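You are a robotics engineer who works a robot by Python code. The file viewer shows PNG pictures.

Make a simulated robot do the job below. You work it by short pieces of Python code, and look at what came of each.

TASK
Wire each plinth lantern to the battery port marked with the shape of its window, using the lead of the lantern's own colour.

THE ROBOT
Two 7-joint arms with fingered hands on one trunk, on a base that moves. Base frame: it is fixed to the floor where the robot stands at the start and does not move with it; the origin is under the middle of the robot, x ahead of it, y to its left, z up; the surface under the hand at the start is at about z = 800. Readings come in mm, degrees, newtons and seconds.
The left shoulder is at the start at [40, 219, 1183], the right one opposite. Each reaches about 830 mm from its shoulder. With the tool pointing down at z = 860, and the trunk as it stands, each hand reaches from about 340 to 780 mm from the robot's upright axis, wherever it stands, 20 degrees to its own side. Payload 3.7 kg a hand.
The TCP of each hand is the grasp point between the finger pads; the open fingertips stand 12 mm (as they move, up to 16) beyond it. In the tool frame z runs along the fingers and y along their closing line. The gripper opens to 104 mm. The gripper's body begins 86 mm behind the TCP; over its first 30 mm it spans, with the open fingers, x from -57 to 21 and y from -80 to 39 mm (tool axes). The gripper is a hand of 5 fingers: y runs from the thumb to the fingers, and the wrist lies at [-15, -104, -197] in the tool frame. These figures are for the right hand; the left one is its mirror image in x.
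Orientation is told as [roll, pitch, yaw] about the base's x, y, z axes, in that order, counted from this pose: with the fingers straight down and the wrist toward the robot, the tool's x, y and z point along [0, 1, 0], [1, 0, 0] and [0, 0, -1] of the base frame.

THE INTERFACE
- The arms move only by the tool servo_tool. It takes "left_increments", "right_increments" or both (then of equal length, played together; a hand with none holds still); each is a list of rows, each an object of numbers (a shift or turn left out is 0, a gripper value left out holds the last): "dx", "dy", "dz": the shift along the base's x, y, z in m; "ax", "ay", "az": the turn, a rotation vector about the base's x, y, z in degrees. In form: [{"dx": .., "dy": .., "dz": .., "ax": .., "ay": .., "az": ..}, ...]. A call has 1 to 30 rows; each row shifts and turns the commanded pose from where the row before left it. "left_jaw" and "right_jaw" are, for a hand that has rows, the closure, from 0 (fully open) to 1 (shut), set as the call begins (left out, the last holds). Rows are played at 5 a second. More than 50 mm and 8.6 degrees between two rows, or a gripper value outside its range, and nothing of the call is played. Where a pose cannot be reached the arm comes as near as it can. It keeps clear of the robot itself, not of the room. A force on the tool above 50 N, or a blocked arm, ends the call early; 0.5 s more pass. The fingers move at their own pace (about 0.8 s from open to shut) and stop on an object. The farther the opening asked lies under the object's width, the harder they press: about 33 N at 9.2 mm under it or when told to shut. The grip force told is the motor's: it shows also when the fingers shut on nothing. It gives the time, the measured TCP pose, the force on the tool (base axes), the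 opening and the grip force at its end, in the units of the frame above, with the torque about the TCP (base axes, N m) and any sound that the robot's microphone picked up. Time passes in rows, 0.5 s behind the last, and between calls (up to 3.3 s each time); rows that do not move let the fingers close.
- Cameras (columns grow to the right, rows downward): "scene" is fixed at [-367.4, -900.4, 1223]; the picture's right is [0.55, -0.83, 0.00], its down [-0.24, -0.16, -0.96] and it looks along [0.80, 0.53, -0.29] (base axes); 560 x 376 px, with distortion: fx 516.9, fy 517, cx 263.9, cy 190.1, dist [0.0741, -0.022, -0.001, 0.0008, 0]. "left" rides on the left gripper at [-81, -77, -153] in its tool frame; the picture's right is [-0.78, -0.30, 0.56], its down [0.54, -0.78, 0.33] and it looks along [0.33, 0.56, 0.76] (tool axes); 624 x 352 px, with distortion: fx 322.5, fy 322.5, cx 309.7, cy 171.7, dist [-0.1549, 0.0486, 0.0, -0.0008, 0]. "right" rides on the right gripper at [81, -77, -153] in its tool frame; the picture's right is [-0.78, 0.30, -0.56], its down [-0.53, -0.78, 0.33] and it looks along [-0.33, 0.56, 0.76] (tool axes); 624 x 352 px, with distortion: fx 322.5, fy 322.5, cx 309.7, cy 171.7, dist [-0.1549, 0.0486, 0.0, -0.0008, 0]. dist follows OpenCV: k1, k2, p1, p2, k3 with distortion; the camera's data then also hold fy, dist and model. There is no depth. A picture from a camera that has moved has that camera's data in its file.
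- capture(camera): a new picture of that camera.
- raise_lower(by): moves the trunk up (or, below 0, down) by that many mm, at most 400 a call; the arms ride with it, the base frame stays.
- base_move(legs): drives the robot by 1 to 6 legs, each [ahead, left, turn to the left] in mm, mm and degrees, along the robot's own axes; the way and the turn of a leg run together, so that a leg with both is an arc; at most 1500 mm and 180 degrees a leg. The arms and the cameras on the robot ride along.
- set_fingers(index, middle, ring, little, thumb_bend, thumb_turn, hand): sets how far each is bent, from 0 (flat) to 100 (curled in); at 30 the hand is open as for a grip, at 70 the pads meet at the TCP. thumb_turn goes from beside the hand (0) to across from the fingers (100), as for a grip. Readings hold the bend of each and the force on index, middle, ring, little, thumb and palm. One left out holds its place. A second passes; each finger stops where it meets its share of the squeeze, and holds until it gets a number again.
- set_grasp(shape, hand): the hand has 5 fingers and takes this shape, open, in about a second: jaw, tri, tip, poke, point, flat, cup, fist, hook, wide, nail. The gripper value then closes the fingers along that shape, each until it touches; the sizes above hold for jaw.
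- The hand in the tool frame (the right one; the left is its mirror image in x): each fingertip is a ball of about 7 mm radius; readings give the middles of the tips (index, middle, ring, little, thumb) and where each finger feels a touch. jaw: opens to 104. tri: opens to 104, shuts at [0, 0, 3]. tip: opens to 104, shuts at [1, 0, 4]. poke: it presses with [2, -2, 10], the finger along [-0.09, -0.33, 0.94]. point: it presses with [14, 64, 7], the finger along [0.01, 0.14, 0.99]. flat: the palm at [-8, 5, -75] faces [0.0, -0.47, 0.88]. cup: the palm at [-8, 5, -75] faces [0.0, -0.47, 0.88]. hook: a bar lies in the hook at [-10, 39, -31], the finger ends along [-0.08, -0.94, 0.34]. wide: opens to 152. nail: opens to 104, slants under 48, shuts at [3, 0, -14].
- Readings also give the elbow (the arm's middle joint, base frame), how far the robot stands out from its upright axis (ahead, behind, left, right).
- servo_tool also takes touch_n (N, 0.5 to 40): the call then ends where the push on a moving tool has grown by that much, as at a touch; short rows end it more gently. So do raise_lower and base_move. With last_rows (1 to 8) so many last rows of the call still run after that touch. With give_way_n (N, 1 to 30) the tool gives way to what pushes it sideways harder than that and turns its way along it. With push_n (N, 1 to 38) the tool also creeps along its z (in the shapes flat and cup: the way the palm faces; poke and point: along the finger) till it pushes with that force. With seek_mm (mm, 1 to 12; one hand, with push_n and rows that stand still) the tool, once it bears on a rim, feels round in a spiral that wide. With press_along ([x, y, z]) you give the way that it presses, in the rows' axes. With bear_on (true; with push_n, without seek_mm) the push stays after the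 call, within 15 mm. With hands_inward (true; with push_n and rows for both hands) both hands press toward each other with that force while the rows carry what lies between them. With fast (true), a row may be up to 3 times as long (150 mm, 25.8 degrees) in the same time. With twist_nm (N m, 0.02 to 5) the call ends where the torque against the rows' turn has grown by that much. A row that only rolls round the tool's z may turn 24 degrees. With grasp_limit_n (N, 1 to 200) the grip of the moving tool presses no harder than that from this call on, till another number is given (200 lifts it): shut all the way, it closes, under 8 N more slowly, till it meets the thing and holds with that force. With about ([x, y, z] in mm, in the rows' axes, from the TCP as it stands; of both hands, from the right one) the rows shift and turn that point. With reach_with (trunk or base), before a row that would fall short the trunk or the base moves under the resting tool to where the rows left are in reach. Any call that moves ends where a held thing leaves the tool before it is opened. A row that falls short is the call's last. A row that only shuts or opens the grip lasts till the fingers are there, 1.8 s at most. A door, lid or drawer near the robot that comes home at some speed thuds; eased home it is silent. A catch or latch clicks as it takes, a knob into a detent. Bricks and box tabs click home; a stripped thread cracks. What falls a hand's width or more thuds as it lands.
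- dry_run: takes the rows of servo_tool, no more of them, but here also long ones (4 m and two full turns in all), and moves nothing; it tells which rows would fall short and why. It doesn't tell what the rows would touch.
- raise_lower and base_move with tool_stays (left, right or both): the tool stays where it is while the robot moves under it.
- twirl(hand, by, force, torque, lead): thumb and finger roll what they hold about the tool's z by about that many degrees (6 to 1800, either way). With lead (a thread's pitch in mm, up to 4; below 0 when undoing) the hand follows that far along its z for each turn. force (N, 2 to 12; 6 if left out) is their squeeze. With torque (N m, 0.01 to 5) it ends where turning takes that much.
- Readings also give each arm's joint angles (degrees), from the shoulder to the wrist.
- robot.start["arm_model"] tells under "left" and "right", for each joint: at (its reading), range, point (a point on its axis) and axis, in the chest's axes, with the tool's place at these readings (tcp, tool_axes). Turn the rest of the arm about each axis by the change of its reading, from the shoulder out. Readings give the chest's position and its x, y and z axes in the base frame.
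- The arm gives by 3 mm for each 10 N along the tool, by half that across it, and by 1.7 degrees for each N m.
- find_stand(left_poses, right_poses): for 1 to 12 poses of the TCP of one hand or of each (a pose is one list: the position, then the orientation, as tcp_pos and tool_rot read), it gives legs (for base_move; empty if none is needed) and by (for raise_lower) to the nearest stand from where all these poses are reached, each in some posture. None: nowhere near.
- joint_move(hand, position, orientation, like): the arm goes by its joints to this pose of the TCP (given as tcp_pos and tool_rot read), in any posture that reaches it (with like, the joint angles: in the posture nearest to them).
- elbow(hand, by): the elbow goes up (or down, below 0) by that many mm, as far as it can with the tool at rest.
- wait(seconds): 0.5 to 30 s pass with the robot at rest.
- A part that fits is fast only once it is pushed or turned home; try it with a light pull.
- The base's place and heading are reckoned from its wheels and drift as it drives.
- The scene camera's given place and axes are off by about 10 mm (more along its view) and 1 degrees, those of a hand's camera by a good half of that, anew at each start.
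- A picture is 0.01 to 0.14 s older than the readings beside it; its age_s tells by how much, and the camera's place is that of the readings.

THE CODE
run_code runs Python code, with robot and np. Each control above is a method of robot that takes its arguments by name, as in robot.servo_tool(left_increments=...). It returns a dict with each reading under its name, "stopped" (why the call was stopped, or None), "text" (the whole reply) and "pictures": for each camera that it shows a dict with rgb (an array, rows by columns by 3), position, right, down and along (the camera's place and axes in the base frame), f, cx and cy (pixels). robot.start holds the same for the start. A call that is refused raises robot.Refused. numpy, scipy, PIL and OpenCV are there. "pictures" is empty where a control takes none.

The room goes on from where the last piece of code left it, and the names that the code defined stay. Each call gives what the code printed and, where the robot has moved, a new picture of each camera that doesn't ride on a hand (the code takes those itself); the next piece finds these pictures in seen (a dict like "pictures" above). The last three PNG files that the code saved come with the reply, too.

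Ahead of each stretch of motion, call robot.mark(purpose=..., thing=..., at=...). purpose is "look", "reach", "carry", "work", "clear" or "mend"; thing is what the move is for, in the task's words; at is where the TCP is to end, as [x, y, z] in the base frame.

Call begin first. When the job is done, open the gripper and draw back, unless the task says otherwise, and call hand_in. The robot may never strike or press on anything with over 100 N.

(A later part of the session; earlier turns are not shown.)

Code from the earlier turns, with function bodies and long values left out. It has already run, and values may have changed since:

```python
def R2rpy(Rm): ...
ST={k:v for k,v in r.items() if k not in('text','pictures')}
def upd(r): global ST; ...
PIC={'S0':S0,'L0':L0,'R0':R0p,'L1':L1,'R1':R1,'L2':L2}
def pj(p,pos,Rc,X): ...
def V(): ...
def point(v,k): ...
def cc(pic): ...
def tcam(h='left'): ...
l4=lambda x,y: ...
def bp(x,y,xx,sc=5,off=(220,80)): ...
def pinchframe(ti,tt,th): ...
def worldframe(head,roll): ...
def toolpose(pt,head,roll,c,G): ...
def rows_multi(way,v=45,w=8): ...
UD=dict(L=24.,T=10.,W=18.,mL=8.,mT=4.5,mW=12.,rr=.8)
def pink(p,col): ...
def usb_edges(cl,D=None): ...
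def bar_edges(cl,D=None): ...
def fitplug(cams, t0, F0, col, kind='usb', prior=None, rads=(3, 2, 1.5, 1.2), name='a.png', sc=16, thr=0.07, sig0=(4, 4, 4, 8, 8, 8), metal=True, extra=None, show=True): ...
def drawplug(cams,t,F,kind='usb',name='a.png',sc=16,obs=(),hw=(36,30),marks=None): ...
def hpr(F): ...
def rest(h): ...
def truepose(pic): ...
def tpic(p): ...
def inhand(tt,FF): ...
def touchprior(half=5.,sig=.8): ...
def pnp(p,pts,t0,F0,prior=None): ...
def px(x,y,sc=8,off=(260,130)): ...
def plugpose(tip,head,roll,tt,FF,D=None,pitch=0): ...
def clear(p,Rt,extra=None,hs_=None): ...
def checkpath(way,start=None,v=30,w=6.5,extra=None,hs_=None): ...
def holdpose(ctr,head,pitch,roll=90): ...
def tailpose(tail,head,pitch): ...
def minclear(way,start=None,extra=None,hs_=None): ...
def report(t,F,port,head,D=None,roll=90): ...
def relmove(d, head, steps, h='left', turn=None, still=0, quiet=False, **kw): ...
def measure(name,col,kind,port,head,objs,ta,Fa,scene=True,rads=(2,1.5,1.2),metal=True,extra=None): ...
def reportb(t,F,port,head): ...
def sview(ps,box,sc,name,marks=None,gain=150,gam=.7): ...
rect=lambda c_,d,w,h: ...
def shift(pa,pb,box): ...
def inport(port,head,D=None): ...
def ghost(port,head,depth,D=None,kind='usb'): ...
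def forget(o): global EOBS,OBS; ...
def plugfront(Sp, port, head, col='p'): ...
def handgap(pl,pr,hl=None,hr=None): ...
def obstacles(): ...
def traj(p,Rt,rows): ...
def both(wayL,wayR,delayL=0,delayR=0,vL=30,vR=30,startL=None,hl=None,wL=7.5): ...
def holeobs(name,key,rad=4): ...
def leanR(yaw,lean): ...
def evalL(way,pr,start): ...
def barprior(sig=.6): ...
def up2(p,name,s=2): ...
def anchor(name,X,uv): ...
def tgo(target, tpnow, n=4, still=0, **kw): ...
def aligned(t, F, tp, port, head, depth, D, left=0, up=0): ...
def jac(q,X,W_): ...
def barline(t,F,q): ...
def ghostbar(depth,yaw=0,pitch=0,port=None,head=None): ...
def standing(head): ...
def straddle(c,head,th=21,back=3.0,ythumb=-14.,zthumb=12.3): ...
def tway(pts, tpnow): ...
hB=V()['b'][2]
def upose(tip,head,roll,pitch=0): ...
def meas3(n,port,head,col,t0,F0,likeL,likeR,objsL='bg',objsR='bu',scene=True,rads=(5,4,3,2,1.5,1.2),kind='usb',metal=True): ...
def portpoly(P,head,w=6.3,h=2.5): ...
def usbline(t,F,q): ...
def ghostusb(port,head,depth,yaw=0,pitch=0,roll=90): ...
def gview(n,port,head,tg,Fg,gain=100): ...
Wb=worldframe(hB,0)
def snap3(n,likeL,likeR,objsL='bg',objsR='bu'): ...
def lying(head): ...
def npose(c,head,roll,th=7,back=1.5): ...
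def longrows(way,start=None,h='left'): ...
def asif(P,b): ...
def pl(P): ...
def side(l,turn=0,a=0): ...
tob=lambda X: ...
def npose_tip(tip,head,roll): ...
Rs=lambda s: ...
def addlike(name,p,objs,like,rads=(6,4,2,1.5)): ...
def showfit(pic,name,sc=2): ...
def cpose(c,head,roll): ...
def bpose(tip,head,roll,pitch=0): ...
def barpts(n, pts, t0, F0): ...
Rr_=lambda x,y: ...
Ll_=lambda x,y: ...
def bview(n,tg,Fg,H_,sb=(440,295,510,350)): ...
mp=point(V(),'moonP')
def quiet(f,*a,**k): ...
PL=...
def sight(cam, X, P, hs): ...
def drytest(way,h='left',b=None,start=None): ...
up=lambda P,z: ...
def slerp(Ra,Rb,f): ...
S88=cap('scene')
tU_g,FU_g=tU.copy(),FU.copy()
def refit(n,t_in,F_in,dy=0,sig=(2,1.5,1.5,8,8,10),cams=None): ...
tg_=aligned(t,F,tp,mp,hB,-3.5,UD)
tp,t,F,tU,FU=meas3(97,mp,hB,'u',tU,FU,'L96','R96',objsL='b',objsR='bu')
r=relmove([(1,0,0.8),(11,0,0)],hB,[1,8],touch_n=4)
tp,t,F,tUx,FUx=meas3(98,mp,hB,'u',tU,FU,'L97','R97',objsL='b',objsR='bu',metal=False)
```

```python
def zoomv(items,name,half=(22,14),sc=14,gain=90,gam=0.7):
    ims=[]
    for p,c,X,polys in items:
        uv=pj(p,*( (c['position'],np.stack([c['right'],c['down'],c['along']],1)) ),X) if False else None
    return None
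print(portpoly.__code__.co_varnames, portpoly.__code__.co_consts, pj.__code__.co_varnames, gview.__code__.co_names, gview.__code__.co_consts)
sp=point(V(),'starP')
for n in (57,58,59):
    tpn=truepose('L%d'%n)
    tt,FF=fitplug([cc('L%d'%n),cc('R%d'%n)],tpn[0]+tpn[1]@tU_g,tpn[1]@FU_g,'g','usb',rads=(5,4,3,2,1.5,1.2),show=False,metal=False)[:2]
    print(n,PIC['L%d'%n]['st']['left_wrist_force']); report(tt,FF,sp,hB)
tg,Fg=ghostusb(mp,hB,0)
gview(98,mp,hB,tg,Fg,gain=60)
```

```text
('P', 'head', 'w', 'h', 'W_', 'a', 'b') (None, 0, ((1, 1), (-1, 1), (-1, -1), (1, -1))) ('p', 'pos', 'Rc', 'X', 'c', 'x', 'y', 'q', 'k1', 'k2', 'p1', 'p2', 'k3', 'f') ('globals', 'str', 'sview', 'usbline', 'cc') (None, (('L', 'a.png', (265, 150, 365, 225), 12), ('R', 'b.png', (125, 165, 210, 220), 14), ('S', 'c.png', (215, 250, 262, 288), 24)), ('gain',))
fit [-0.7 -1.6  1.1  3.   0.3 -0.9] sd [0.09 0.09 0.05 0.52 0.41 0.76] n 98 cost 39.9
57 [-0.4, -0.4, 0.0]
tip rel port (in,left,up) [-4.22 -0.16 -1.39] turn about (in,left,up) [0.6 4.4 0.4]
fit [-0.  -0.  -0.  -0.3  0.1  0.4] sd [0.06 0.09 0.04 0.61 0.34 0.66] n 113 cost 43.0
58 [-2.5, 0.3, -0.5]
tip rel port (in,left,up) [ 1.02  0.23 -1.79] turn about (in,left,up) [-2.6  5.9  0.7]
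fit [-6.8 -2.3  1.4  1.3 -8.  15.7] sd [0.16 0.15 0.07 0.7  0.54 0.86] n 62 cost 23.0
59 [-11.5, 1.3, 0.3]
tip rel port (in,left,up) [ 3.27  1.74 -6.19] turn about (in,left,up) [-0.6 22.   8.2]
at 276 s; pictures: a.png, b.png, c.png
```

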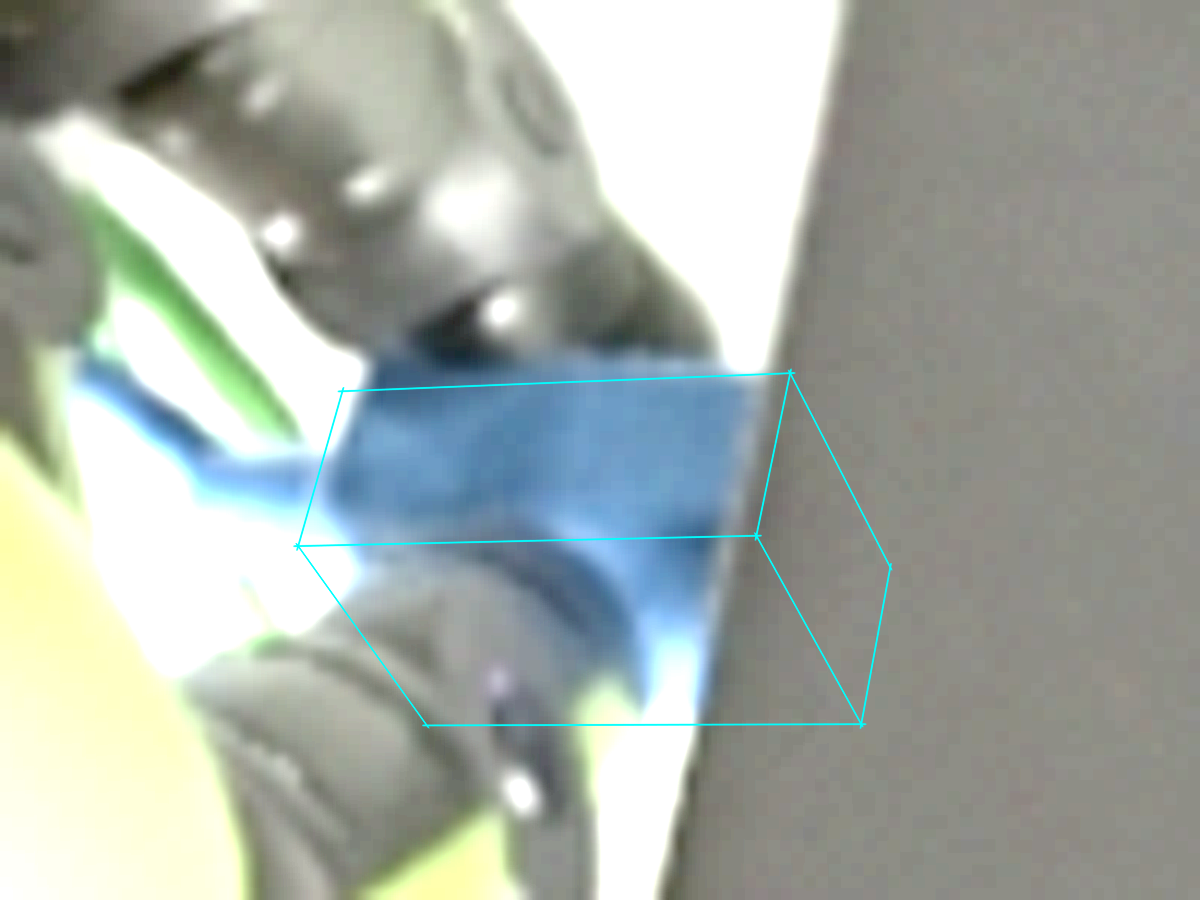

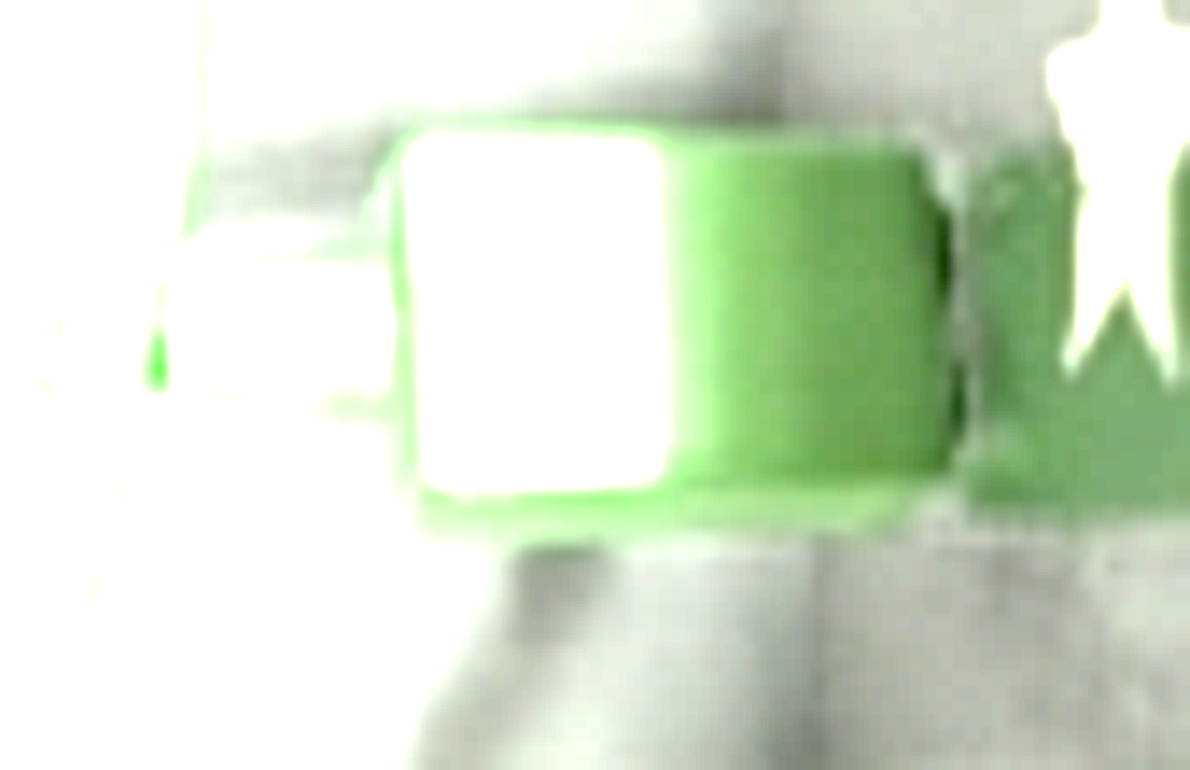

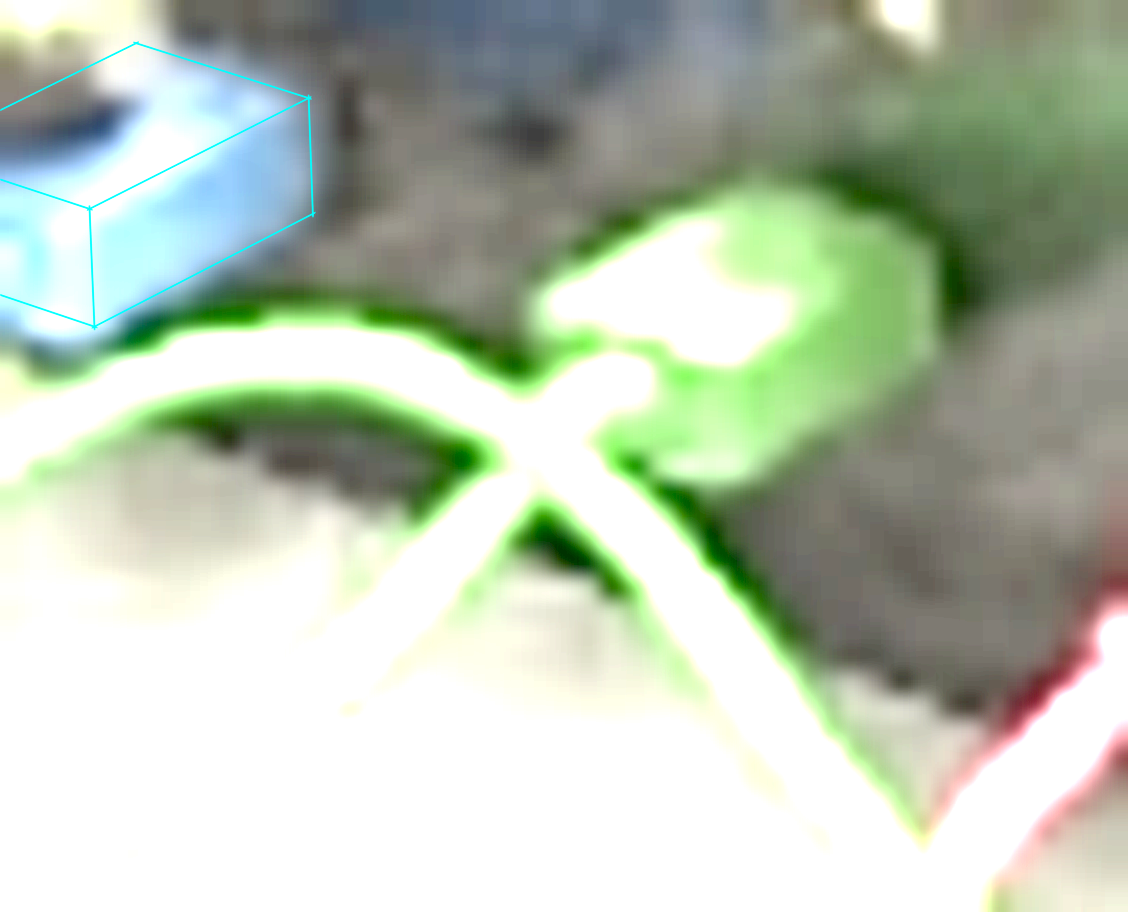

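```python
hp_=point(V(),'heartP')
for nm,P_,col in (('green',sp,'g'),('pink',hp_,'p')):
    tg,Fg=ghostusb(P_,hB,7.2)
    for cams in ([cc('R98'),cc('L76'),cc('R88'),cc(S98)],[cc('R97'),cc(S97)],[cc('R70'),cc('L70'),cc('L76')]):
        try:
            tt,FF=fitplug(cams,tg,Fg,col,'usb',rads=(3,2,1.5,1.2),show=False,metal=False,sig0=(2,2,2,2,2,2))[:2]
            print(nm); report(tt,FF,P_,hB)
        except Exception as e: print(e)
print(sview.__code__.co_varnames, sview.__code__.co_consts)
print(type(usbline(tg,Fg)), np.shape(usbline(tg,Fg)[0]))
```

```text
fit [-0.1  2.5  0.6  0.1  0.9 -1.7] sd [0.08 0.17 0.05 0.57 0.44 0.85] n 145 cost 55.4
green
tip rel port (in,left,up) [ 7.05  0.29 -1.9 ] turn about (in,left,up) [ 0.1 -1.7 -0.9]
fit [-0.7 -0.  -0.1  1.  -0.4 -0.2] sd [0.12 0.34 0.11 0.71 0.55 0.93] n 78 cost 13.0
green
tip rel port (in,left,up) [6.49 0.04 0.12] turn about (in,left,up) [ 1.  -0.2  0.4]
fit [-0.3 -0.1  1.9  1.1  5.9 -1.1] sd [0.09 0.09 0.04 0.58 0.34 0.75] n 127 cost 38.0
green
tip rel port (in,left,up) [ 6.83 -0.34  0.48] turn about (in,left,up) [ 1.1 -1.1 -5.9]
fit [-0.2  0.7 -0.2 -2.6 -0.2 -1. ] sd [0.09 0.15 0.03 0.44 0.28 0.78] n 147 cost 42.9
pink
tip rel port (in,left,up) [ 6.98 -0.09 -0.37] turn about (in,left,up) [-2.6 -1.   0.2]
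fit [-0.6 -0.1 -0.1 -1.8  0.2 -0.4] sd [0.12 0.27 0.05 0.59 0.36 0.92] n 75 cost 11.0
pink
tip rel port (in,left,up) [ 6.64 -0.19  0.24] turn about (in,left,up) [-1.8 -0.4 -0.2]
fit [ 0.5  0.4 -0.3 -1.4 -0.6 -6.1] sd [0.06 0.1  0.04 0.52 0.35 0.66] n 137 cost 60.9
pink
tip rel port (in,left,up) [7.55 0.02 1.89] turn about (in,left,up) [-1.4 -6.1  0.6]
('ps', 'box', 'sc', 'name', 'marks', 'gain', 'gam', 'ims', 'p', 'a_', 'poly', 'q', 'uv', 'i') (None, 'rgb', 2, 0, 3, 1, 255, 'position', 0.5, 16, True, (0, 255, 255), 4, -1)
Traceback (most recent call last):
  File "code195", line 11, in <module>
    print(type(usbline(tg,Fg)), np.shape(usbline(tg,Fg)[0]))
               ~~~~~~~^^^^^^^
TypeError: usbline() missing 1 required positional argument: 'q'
at 276 s; pictures: none, as the robot has not moved
```

```python
from PIL import Image
import cv2
def zv(items,name,half=(24,18),sc=13,lo=0,hi=90,cols=2):
    ims=[]
    for c,X,polys in items:
        Rc=np.stack([c['right'],c['down'],c['along']],1)
        u0,v0=np.ravel(pj(c,np.array(c['position']),Rc,np.array(X,float)))[:2]
        x0=int(round(u0))-half[0]; y0=int(round(v0))-half[1]
        a=np.array(c['rgb'],float); a=np.pad(a,((60,60),(60,60),(0,0)))[y0+60:y0+60+2*half[1],x0+60:x0+60+2*half[0]]
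        a=np.clip((a-lo)/(hi-lo),0,1)**0.8*255
        im=cv2.resize(a.astype(np.float32),None,fx=sc,fy=sc,interpolation=cv2.INTER_CUBIC).clip(0,255).astype(np.uint8)
        for poly,colr in polys:
            uv=np.array([np.ravel(pj(c,np.array(c['position']),Rc,np.array(q,float)))[:2] for q in poly])
            q=((uv-[x0,y0]+0.5)*sc*16).astype(np.int32)
            cv2.polylines(im,[q],True,colr,1,cv2.LINE_AA,4)
        ims.append(im)
    while len(ims)%cols: ims.append(ims[0]*0)
    Image.fromarray(np.vstack([np.hstack(ims[i:i+cols]) for i in range(0,len(ims),cols)])).save(name)
pp=portpoly(mp,hB,12,4.5) ; print(np.array(pp)-mp)
def metal(t,F):
    return [[t+F@np.array([21.5,a*2.25,b*6]) for a,b in((1,1),(-1,1),(-1,-1),(1,-1))]]
cy=(0,255,255); rd=(255,60,60)
zv([(cc('R91'),mp,[]),(cc('R91'),mp,[(pp,cy)]),(cc('R96'),mp,[]),(cc('R97'),mp,[]),(cc('R98'),mp,[]),(cc('R98'),mp,[(pp,cy),(metal(t,F)[0],rd)])],'a.png',hi=70)
zv([(cc(S88),mp,[]),(cc(S88),mp,[(pp,cy)]),(cc(S96),mp,[]),(cc(S97),mp,[]),(cc(S98),mp,[]),(cc(S98),mp,[(pp,cy),(metal(t,F)[0],rd)])],'b.png',half=(14,9),sc=22,hi=90)
```

```text
[[  1.1  12.    4.5]
 [ -1.1 -12.    4.5]
 [ -1.1 -12.   -4.5]
 [  1.1  12.   -4.5]]
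at 276 s; pictures: a.png, b.png
```

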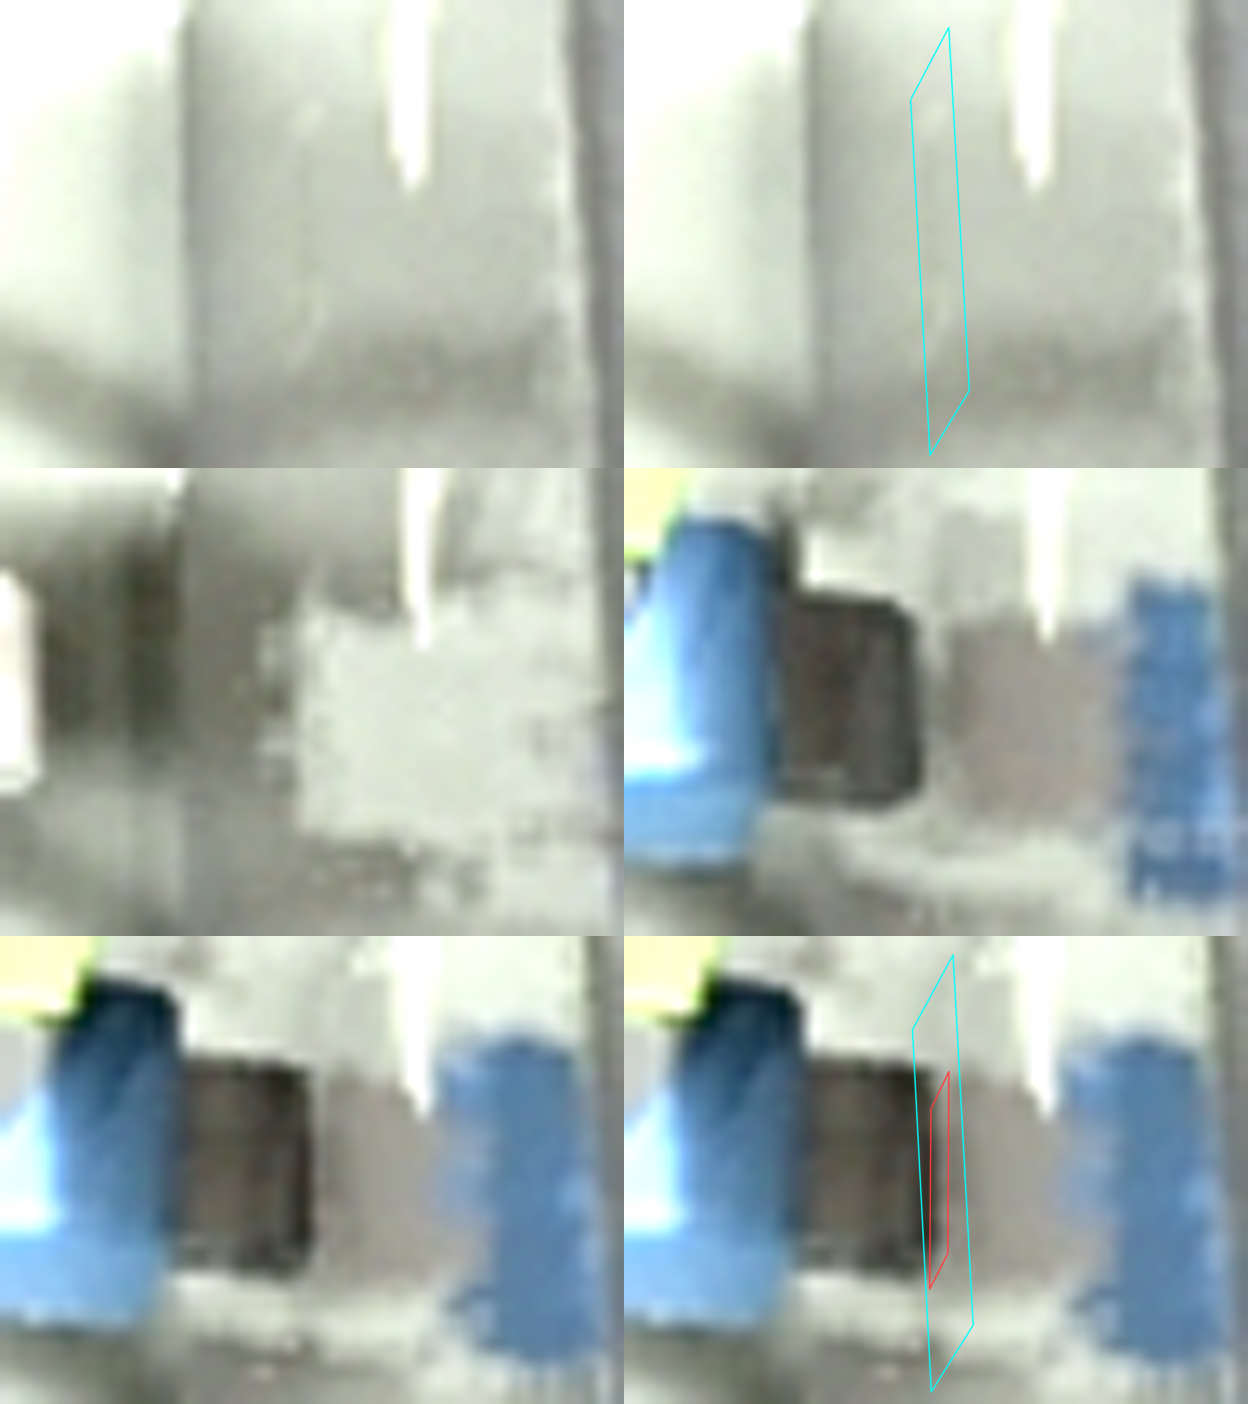

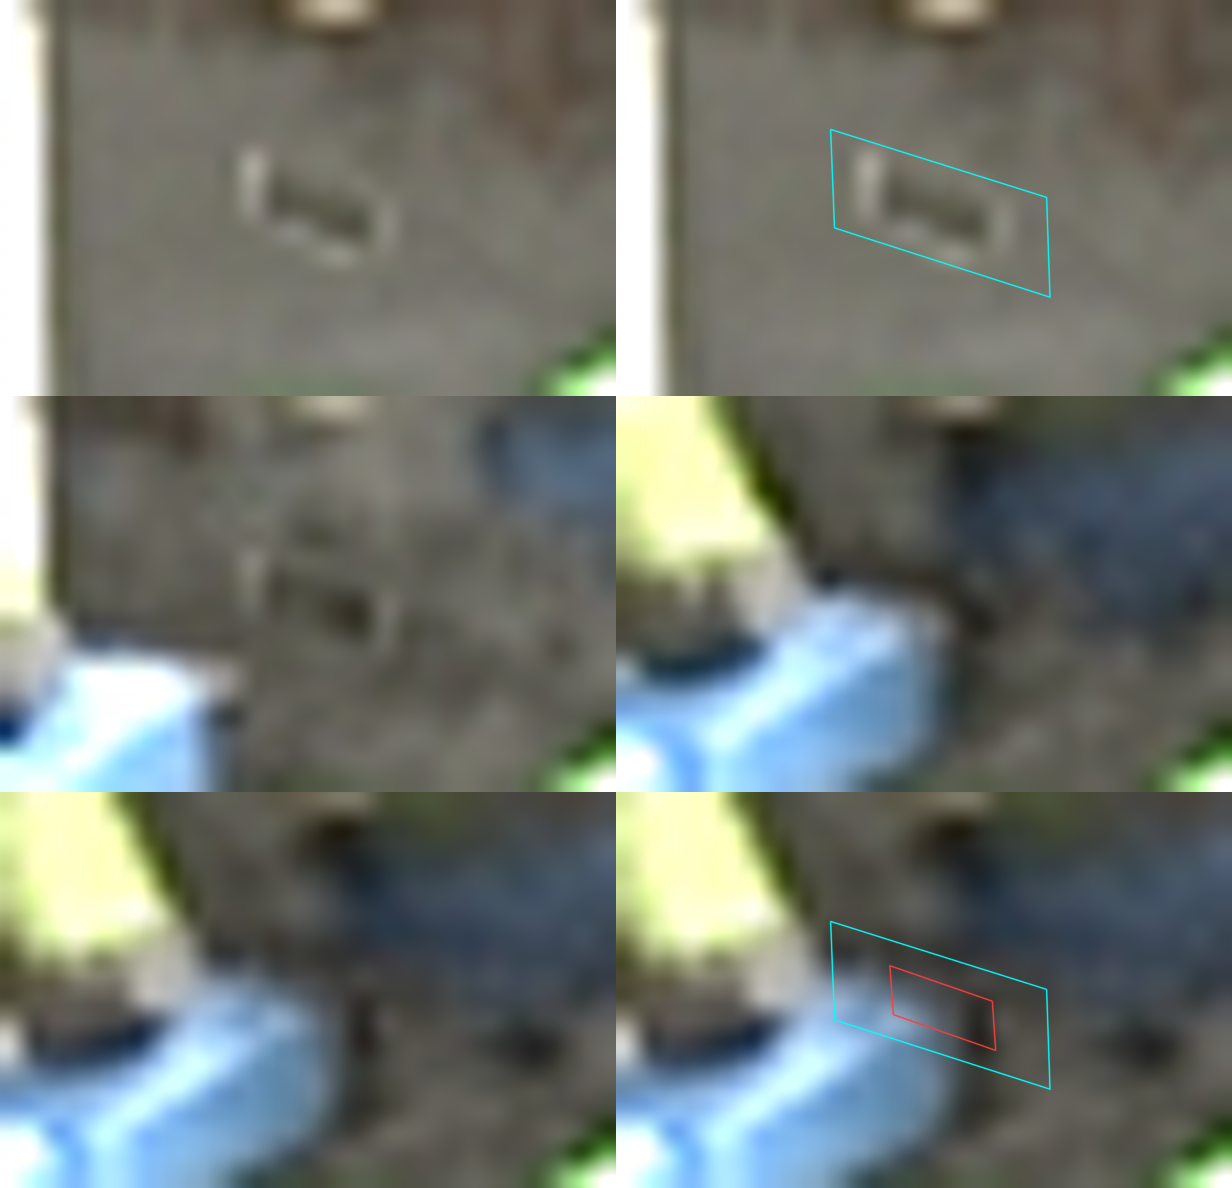

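```python
tU,FU=tUx,FUx
r=relmove([(1,-0.8,0.4),(9,0,0)],hB,[1,7],touch_n=6.5)
tp,t,F,tUx,FUx=meas3(99,mp,hB,'u',tU,FU,'L98','R98',objsL='b',objsR='bu',metal=False)
zv([(cc('R98'),mp-Wb[:,0]*10,[]),(cc('R99'),mp-Wb[:,0]*10,[])],'b.png',half=(40,22),sc=8,hi=140)
```

```text
t 277.7 stopped: stopped in row 8 (left hand): the force on the tool changed by as much as was asked; the commanded pose now lies on the row's line, as far along as the tool got
   tcp_pos [317.3, -365.1, 847.9]
   tool_rot [54.5, 60.8, 153.6]
   wrist_force [-2.2, 2.1, 0.2]
   moment [0.0, 0.01, 0.0]
   opening 6.1
   grasp_force 9.2
   finger forces [9.2, 0.1, 0.0, 0.1, 9.8, 0.0]
   fingertips [[-8.3, 23.5, 7.1], [10.2, -10.6, -50.2], [24.9, -13.0, -56.3], [34.9, -13.1, -63.0], [0.4, 6.7, -2.8]]
   joint angles [20.2, 36.8, -39.3, 115.4, 73.6, -76.6, 167.4]
   elbow [161.3, 28.4, 947.6]
   left_touch [[-6.5, 21.9, 1.2], None, None, None, [-2.3, 11.8, -1.2]]
   right_still pressing with 20
   right_touch [[10.0, 20.7, 11.6], [-7.2, 17.6, 12.1], None, None, [3.5, -24.3, 11.2]]
   left joints allow a turn about the tool's z of [360.0, -30.0]
   stops so far 1
   stopped in row 8 (left hand) the force on the tool changed by as much as was asked; the commanded pose now lies on the row's line, as far along as the tool got
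   moved (in,left,up) [ 4.5 -1.4 -1.4] force [-2.4  1.9  0.2]
L99 [-0.3   0.51  0.61  0.21 -0.06  0.24] 49
R99 [-0.28 -0.69  0.71 -0.12  0.02  0.1 ] 61
fit [-1.   0.6  0.7  1.3 -4.   0.5] sd [0.09 0.11 0.09 0.77 0.56 0.89] n 89 cost 31.5
tip rel port (in,left,up) [ 2.38  0.78 -0.36] turn about (in,left,up) [ 1.1 -1.1  0.4]
centre [-4.6 15.1  4.8] axis [-0.867 -0.47   0.165] n [-0.419  0.867  0.27 ]
tips in plug frame [array([-0.3,  9.4,  0.2]), array([ -1.6, -11.5,   4.5])]
touch in plug frame [array([-2.1,  5.7,  5.1]), array([-1.4, -5.5,  4.6])]
at 278 s; pictures: scene, a.png, b.png
```

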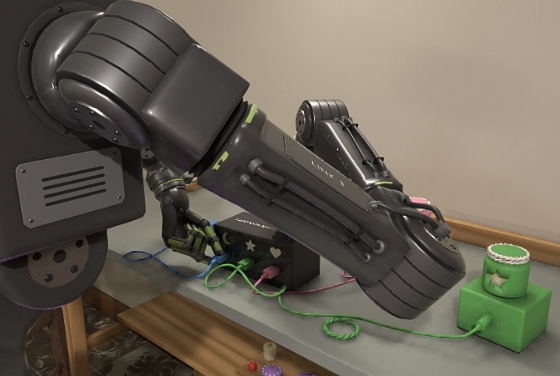

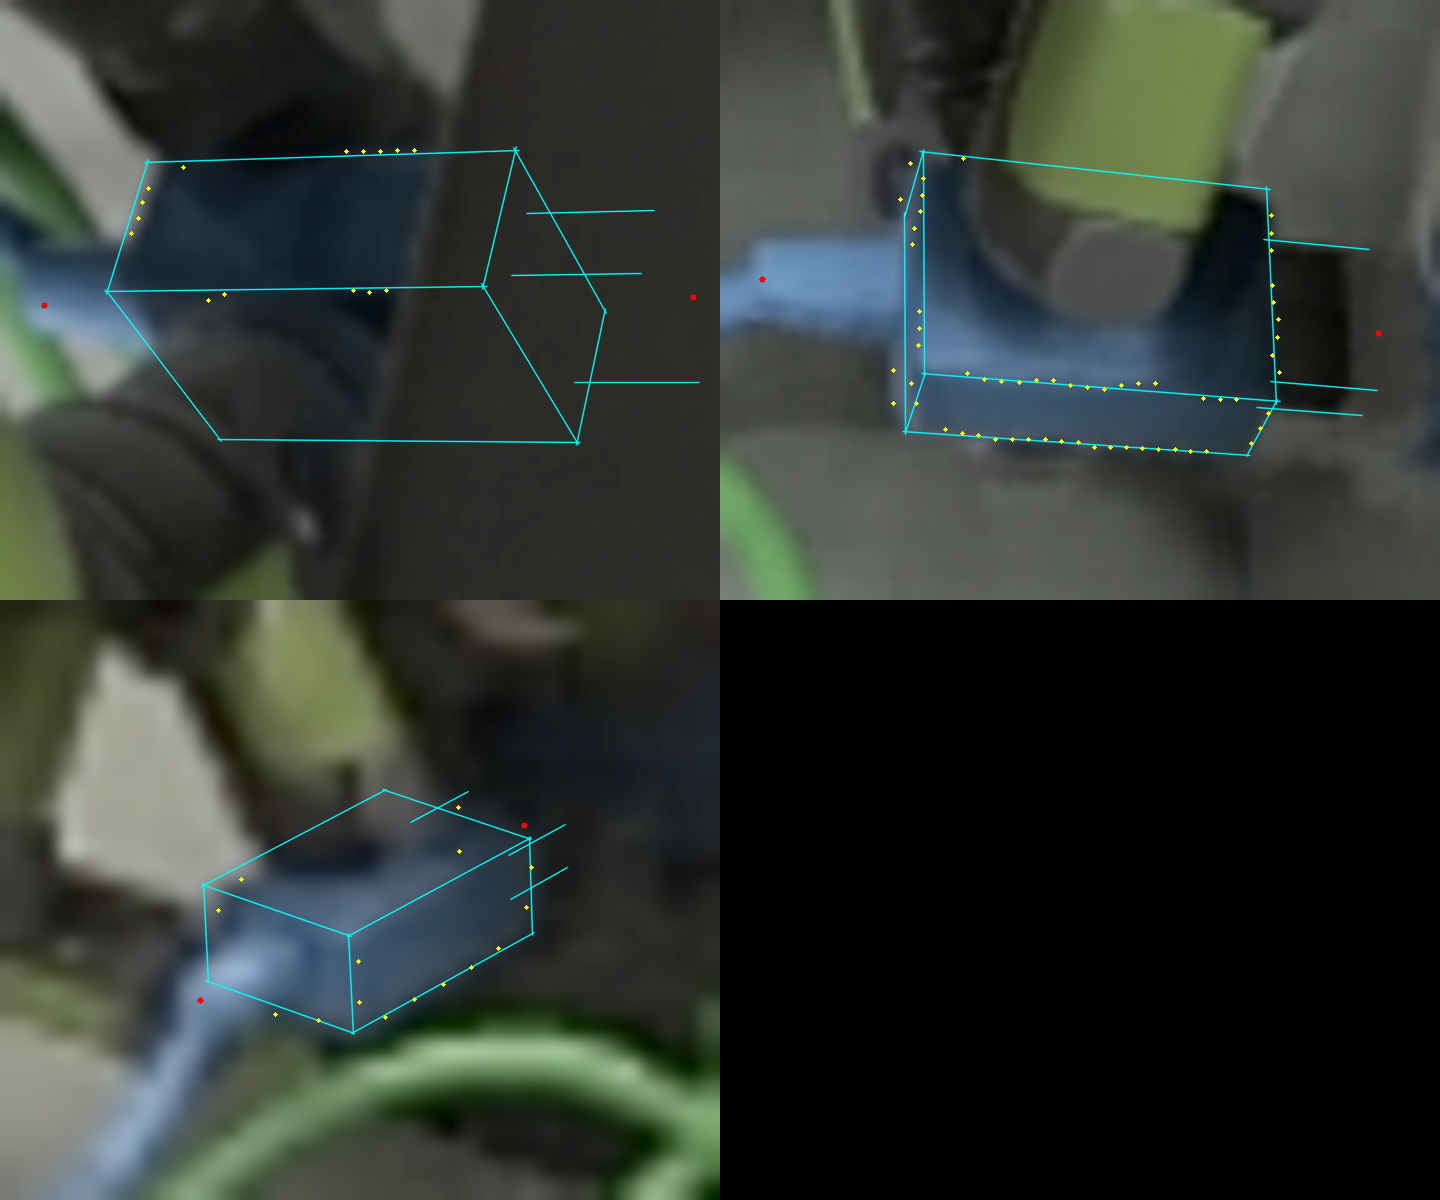

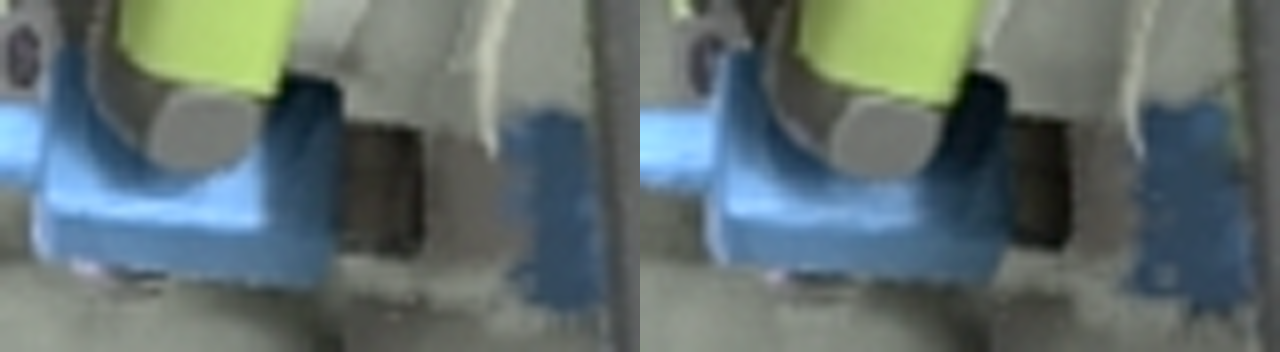

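```python
zv([(cc('R99'),mp+Wb@np.array([-15,30,30]),[]),(cc('L99'),mp+Wb@np.array([-15,10,20]),[])],'a.png',half=(70,58),sc=5,hi=130)
print(clear(*tp)[:2])
```

```text
[(np.float64(-0.2570277195649435), 'b', 6), (np.float64(12.800637941311493), 'table', 2)]
at 278 s; pictures: a.png
```

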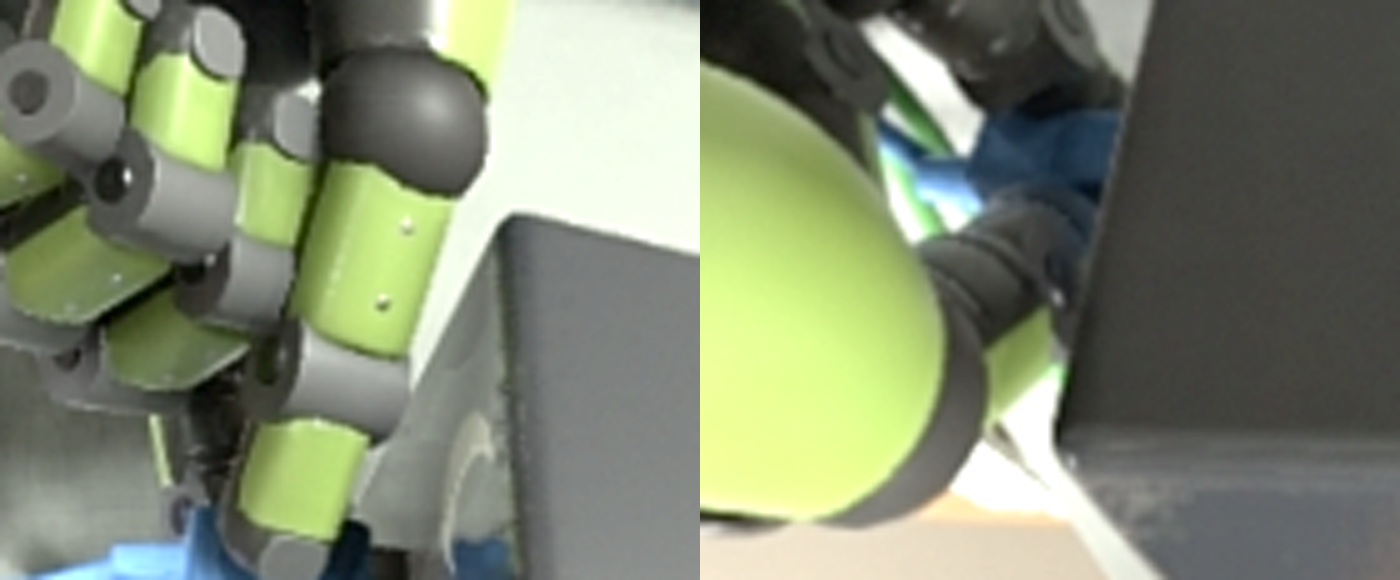

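```python
tU,FU=tUx,FUx
r=relmove([(1,0.6,0.2),(12,0,0)],hB,[1,9],touch_n=12)
print(r['text'][-400:] if 'sound' in r['text'] or 'click' in r['text'] else [k for k in r if 'sound' in k])
tp,t,F,tUx,FUx=meas3(100,mp,hB,'u',tU+np.array([1.5,0.8,0]),FU,'L99','R99',objsL='b',objsR='bu',metal=False)
zv([(cc('R99'),mp-Wb[:,0]*10,[]),(cc('R100'),mp-Wb[:,0]*10,[]),(cc('R100'),sp-Wb[:,0]*10,[]),(cc('R100'),mp+Wb@np.array([-15,25,35]),[])],'b.png',half=(40,26),sc=8,hi=140)
```

```text
t 280.1 stopped: None
   tcp_pos [324.0, -364.8, 849.0]
   tool_rot [54.2, 60.8, 153.5]
   wrist_force [-13.2, 3.4, 0.3]
   moment [-0.02, -0.1, 0.29]
   opening 5.5
   grasp_force 8.2
   finger forces [7.8, 0.1, 0.0, 0.1, 8.6, 0.0]
   fingertips [[-7.0, 22.9, 7.2], [10.2, -10.6, -50.2], [24.9, -13.0, -56.3], [34.9, -13.1, -63.0], [1.2, 7.8, -3.0]]
   joint angles [21.1, 36.4, -39.1, 113.8, 74.1, -77.1, 166.7]
   elbow [169.1, 27.5, 946.6]
   left_touch [[-6.5, 21.2, 1.6], None, None, None, [-1.5, 12.2, -1.5]]
   right_still pressing with 20
   right_touch [[10.7, 21.3, 12.1], None, None, None, [4.0, -24.3, 12.0]]
   left joints allow a turn about the tool's z of [360.0, -30.0]
   stops so far 1
   moved (in,left,up) [6.6 0.9 1.1] force [-13.4   2.2   0.3]
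[]
L100 [-0.78  0.33  0.96  0.11  0.04  0.31] 49
R100 [-0.97 -0.78  0.49 -0.08  0.01 -0.02] 62
fit [-3.9  1.8  2.  -8.6 -6.2 23.8] sd [0.1  0.16 0.11 0.86 0.8  0.75] n 73 cost 36.8
tip rel port (in,left,up) [  2.21   5.46 -10.89] turn about (in,left,up) [-7.5 22.5  7. ]
centre [-1.  19.6  2.7] axis [-0.98 -0.06  0.19] n [0.007 0.942 0.337]
tips in plug frame [array([ 6.5,  4.5, -1.8]), array([ -2.5, -13. ,   0.9])]
touch in plug frame [array([5.1, 1.1, 2.7]), array([ 0.1, -8.4,  1.6])]
at 280 s; pictures: scene, a.png, b.png
```

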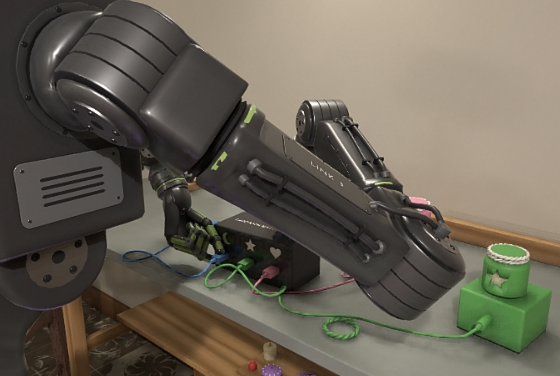

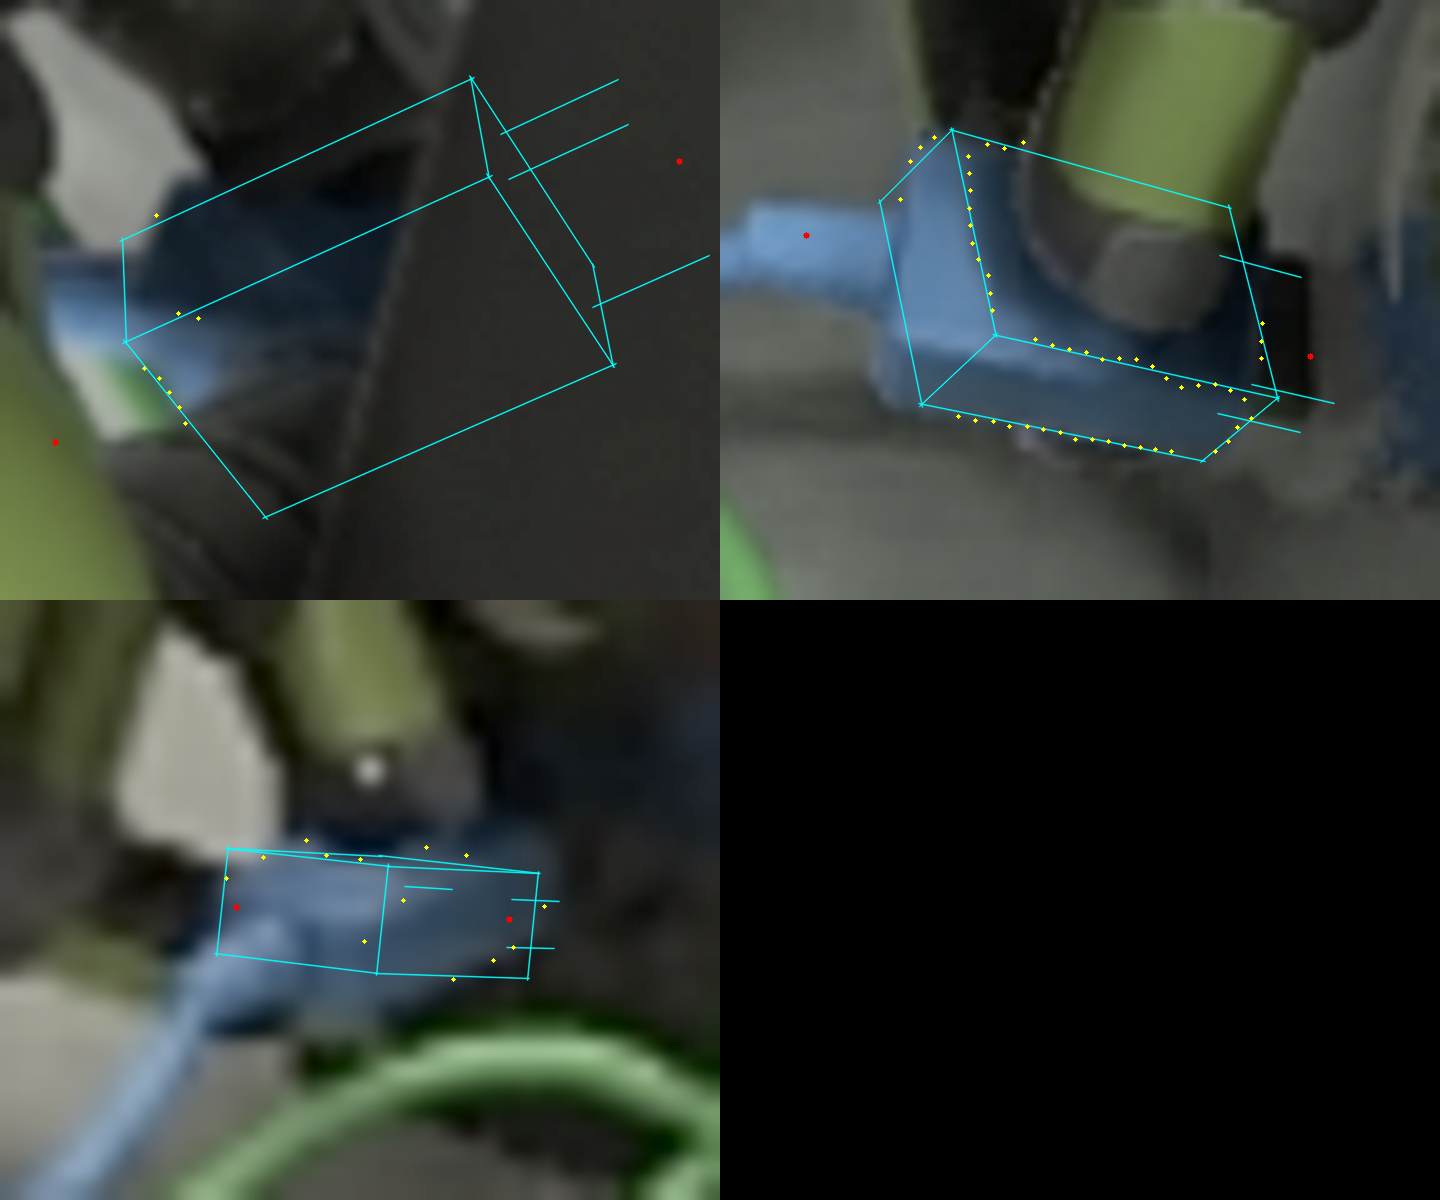

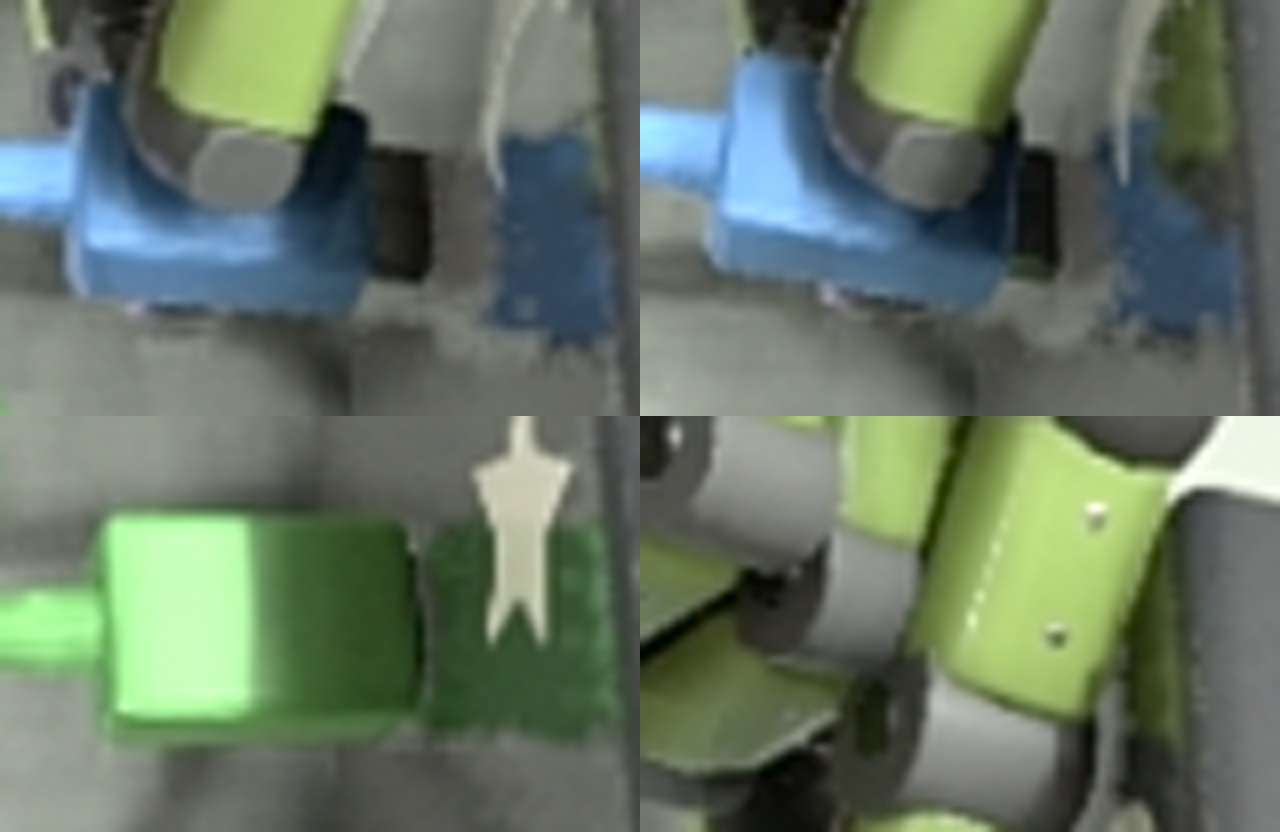

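```python
robot.mark(purpose="work",thing="blue lead's flat plug (shift the pinch behind its shoulder to press it home)",at=list(np.round(PL['usbpush'][0])))
r=relmove([(-6.5,-0.8,-0.3)],hB,[2],still=0)
```

```text
t 280.8 stopped: None
   tcp_pos [322.8, -364.1, 849.9]
   tool_rot [54.2, 61.0, 153.4]
   wrist_force [-3.5, 3.4, 0.7]
   moment [0.05, 0.05, 0.05]
   opening 5.1
   grasp_force 9.0
   finger forces [8.3, 0.0, 0.0, 0.0, 9.5, 0.0]
   fingertips [[-7.8, 23.6, 7.2], [10.2, -10.6, -50.2], [24.9, -13.0, -56.3], [34.9, -13.1, -63.0], [1.2, 7.8, -3.0]]
   joint angles [20.8, 36.5, -39.1, 114.4, 73.6, -76.8, 167.1]
   elbow [164.3, 29.2, 945.7]
   left_touch [[-5.9, 21.4, 2.4], None, None, None, [-0.8, 12.2, -1.2]]
   right_still pressing with 20
   right_touch [[9.7, 21.4, 12.4], None, None, None, [3.2, -25.1, 12.1]]
   left joints allow a turn about the tool's z of [360.0, -30.0]
   stops so far 1
   moved (in,left,up) [-1.3  0.6  0.9] force [-3.8  3.1  0.7]
at 281 s; pictures: scene
```

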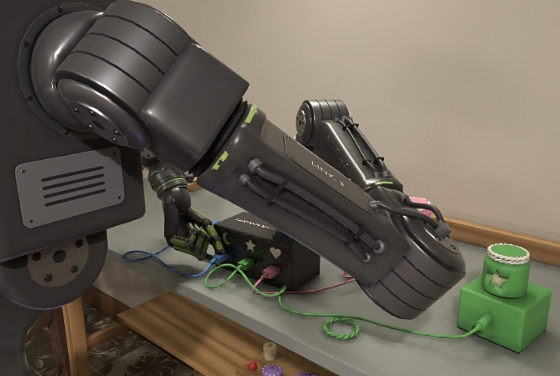

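```python
r=robot.set_fingers(index=52,thumb_bend=74.5,thumb_turn=99.5,hand='left')
upd(r); print(r['left_bend'],r['left_fingertips'],r['left_finger forces'],r['left_touch'],r['left_wrist_force'],r['left_tcp_pos'])
snap3(101,'L100','R100',objsL='b',objsR='bu')
tg,Fg=ghostusb(mp,hB,3.5)
t,F=fitplug([cc('R101'),cc(S101),cc('L101')],tg,Fg,'u','usb',rads=(4,3,2,1.5,1.2),metal=False,sig0=(2,1.5,0.7,2,3,6),sc=12)[:2]; report(t,F,mp,hB)
zv([(cc('R100'),mp-Wb[:,0]*14,[]),(cc('R101'),mp-Wb[:,0]*14,[])],'b.png',half=(45,30),sc=7,hi=140)
```

```text
[53.0, 95.0, 96.0, 97.0, 69.0, 100.0] [[-6.8, 27.4, 6.4], [10.2, -12.0, -48.4], [24.9, -13.0, -56.3], [34.9, -13.1, -63.0], [1.2, -13.7, 3.7]] [0.0, 0.0, 0.0, 0.1, 5.9, 0.0] [None, None, None, None, [-6.0, -26.1, -19.7]] [-5.7, 3.4, -5.7] [322.2, -364.2, 847.4]
L101 [-1.98 -0.81 -0.91  0.23  0.    0.48] 44
R101 [-0.22 -1.18  0.87 -0.16 -0.02  0.17] 51
fit [ 0.7  1.   2.6  0.4  6.2 -2.1] sd [0.08 0.06 0.05 0.5  0.48 0.61] n 120 cost 44.3
tip rel port (in,left,up) [ 4.02  0.33 -0.27] turn about (in,left,up) [ 0.4 -2.1 -6.2]
at 282 s; pictures: scene, a.png, b.png
```

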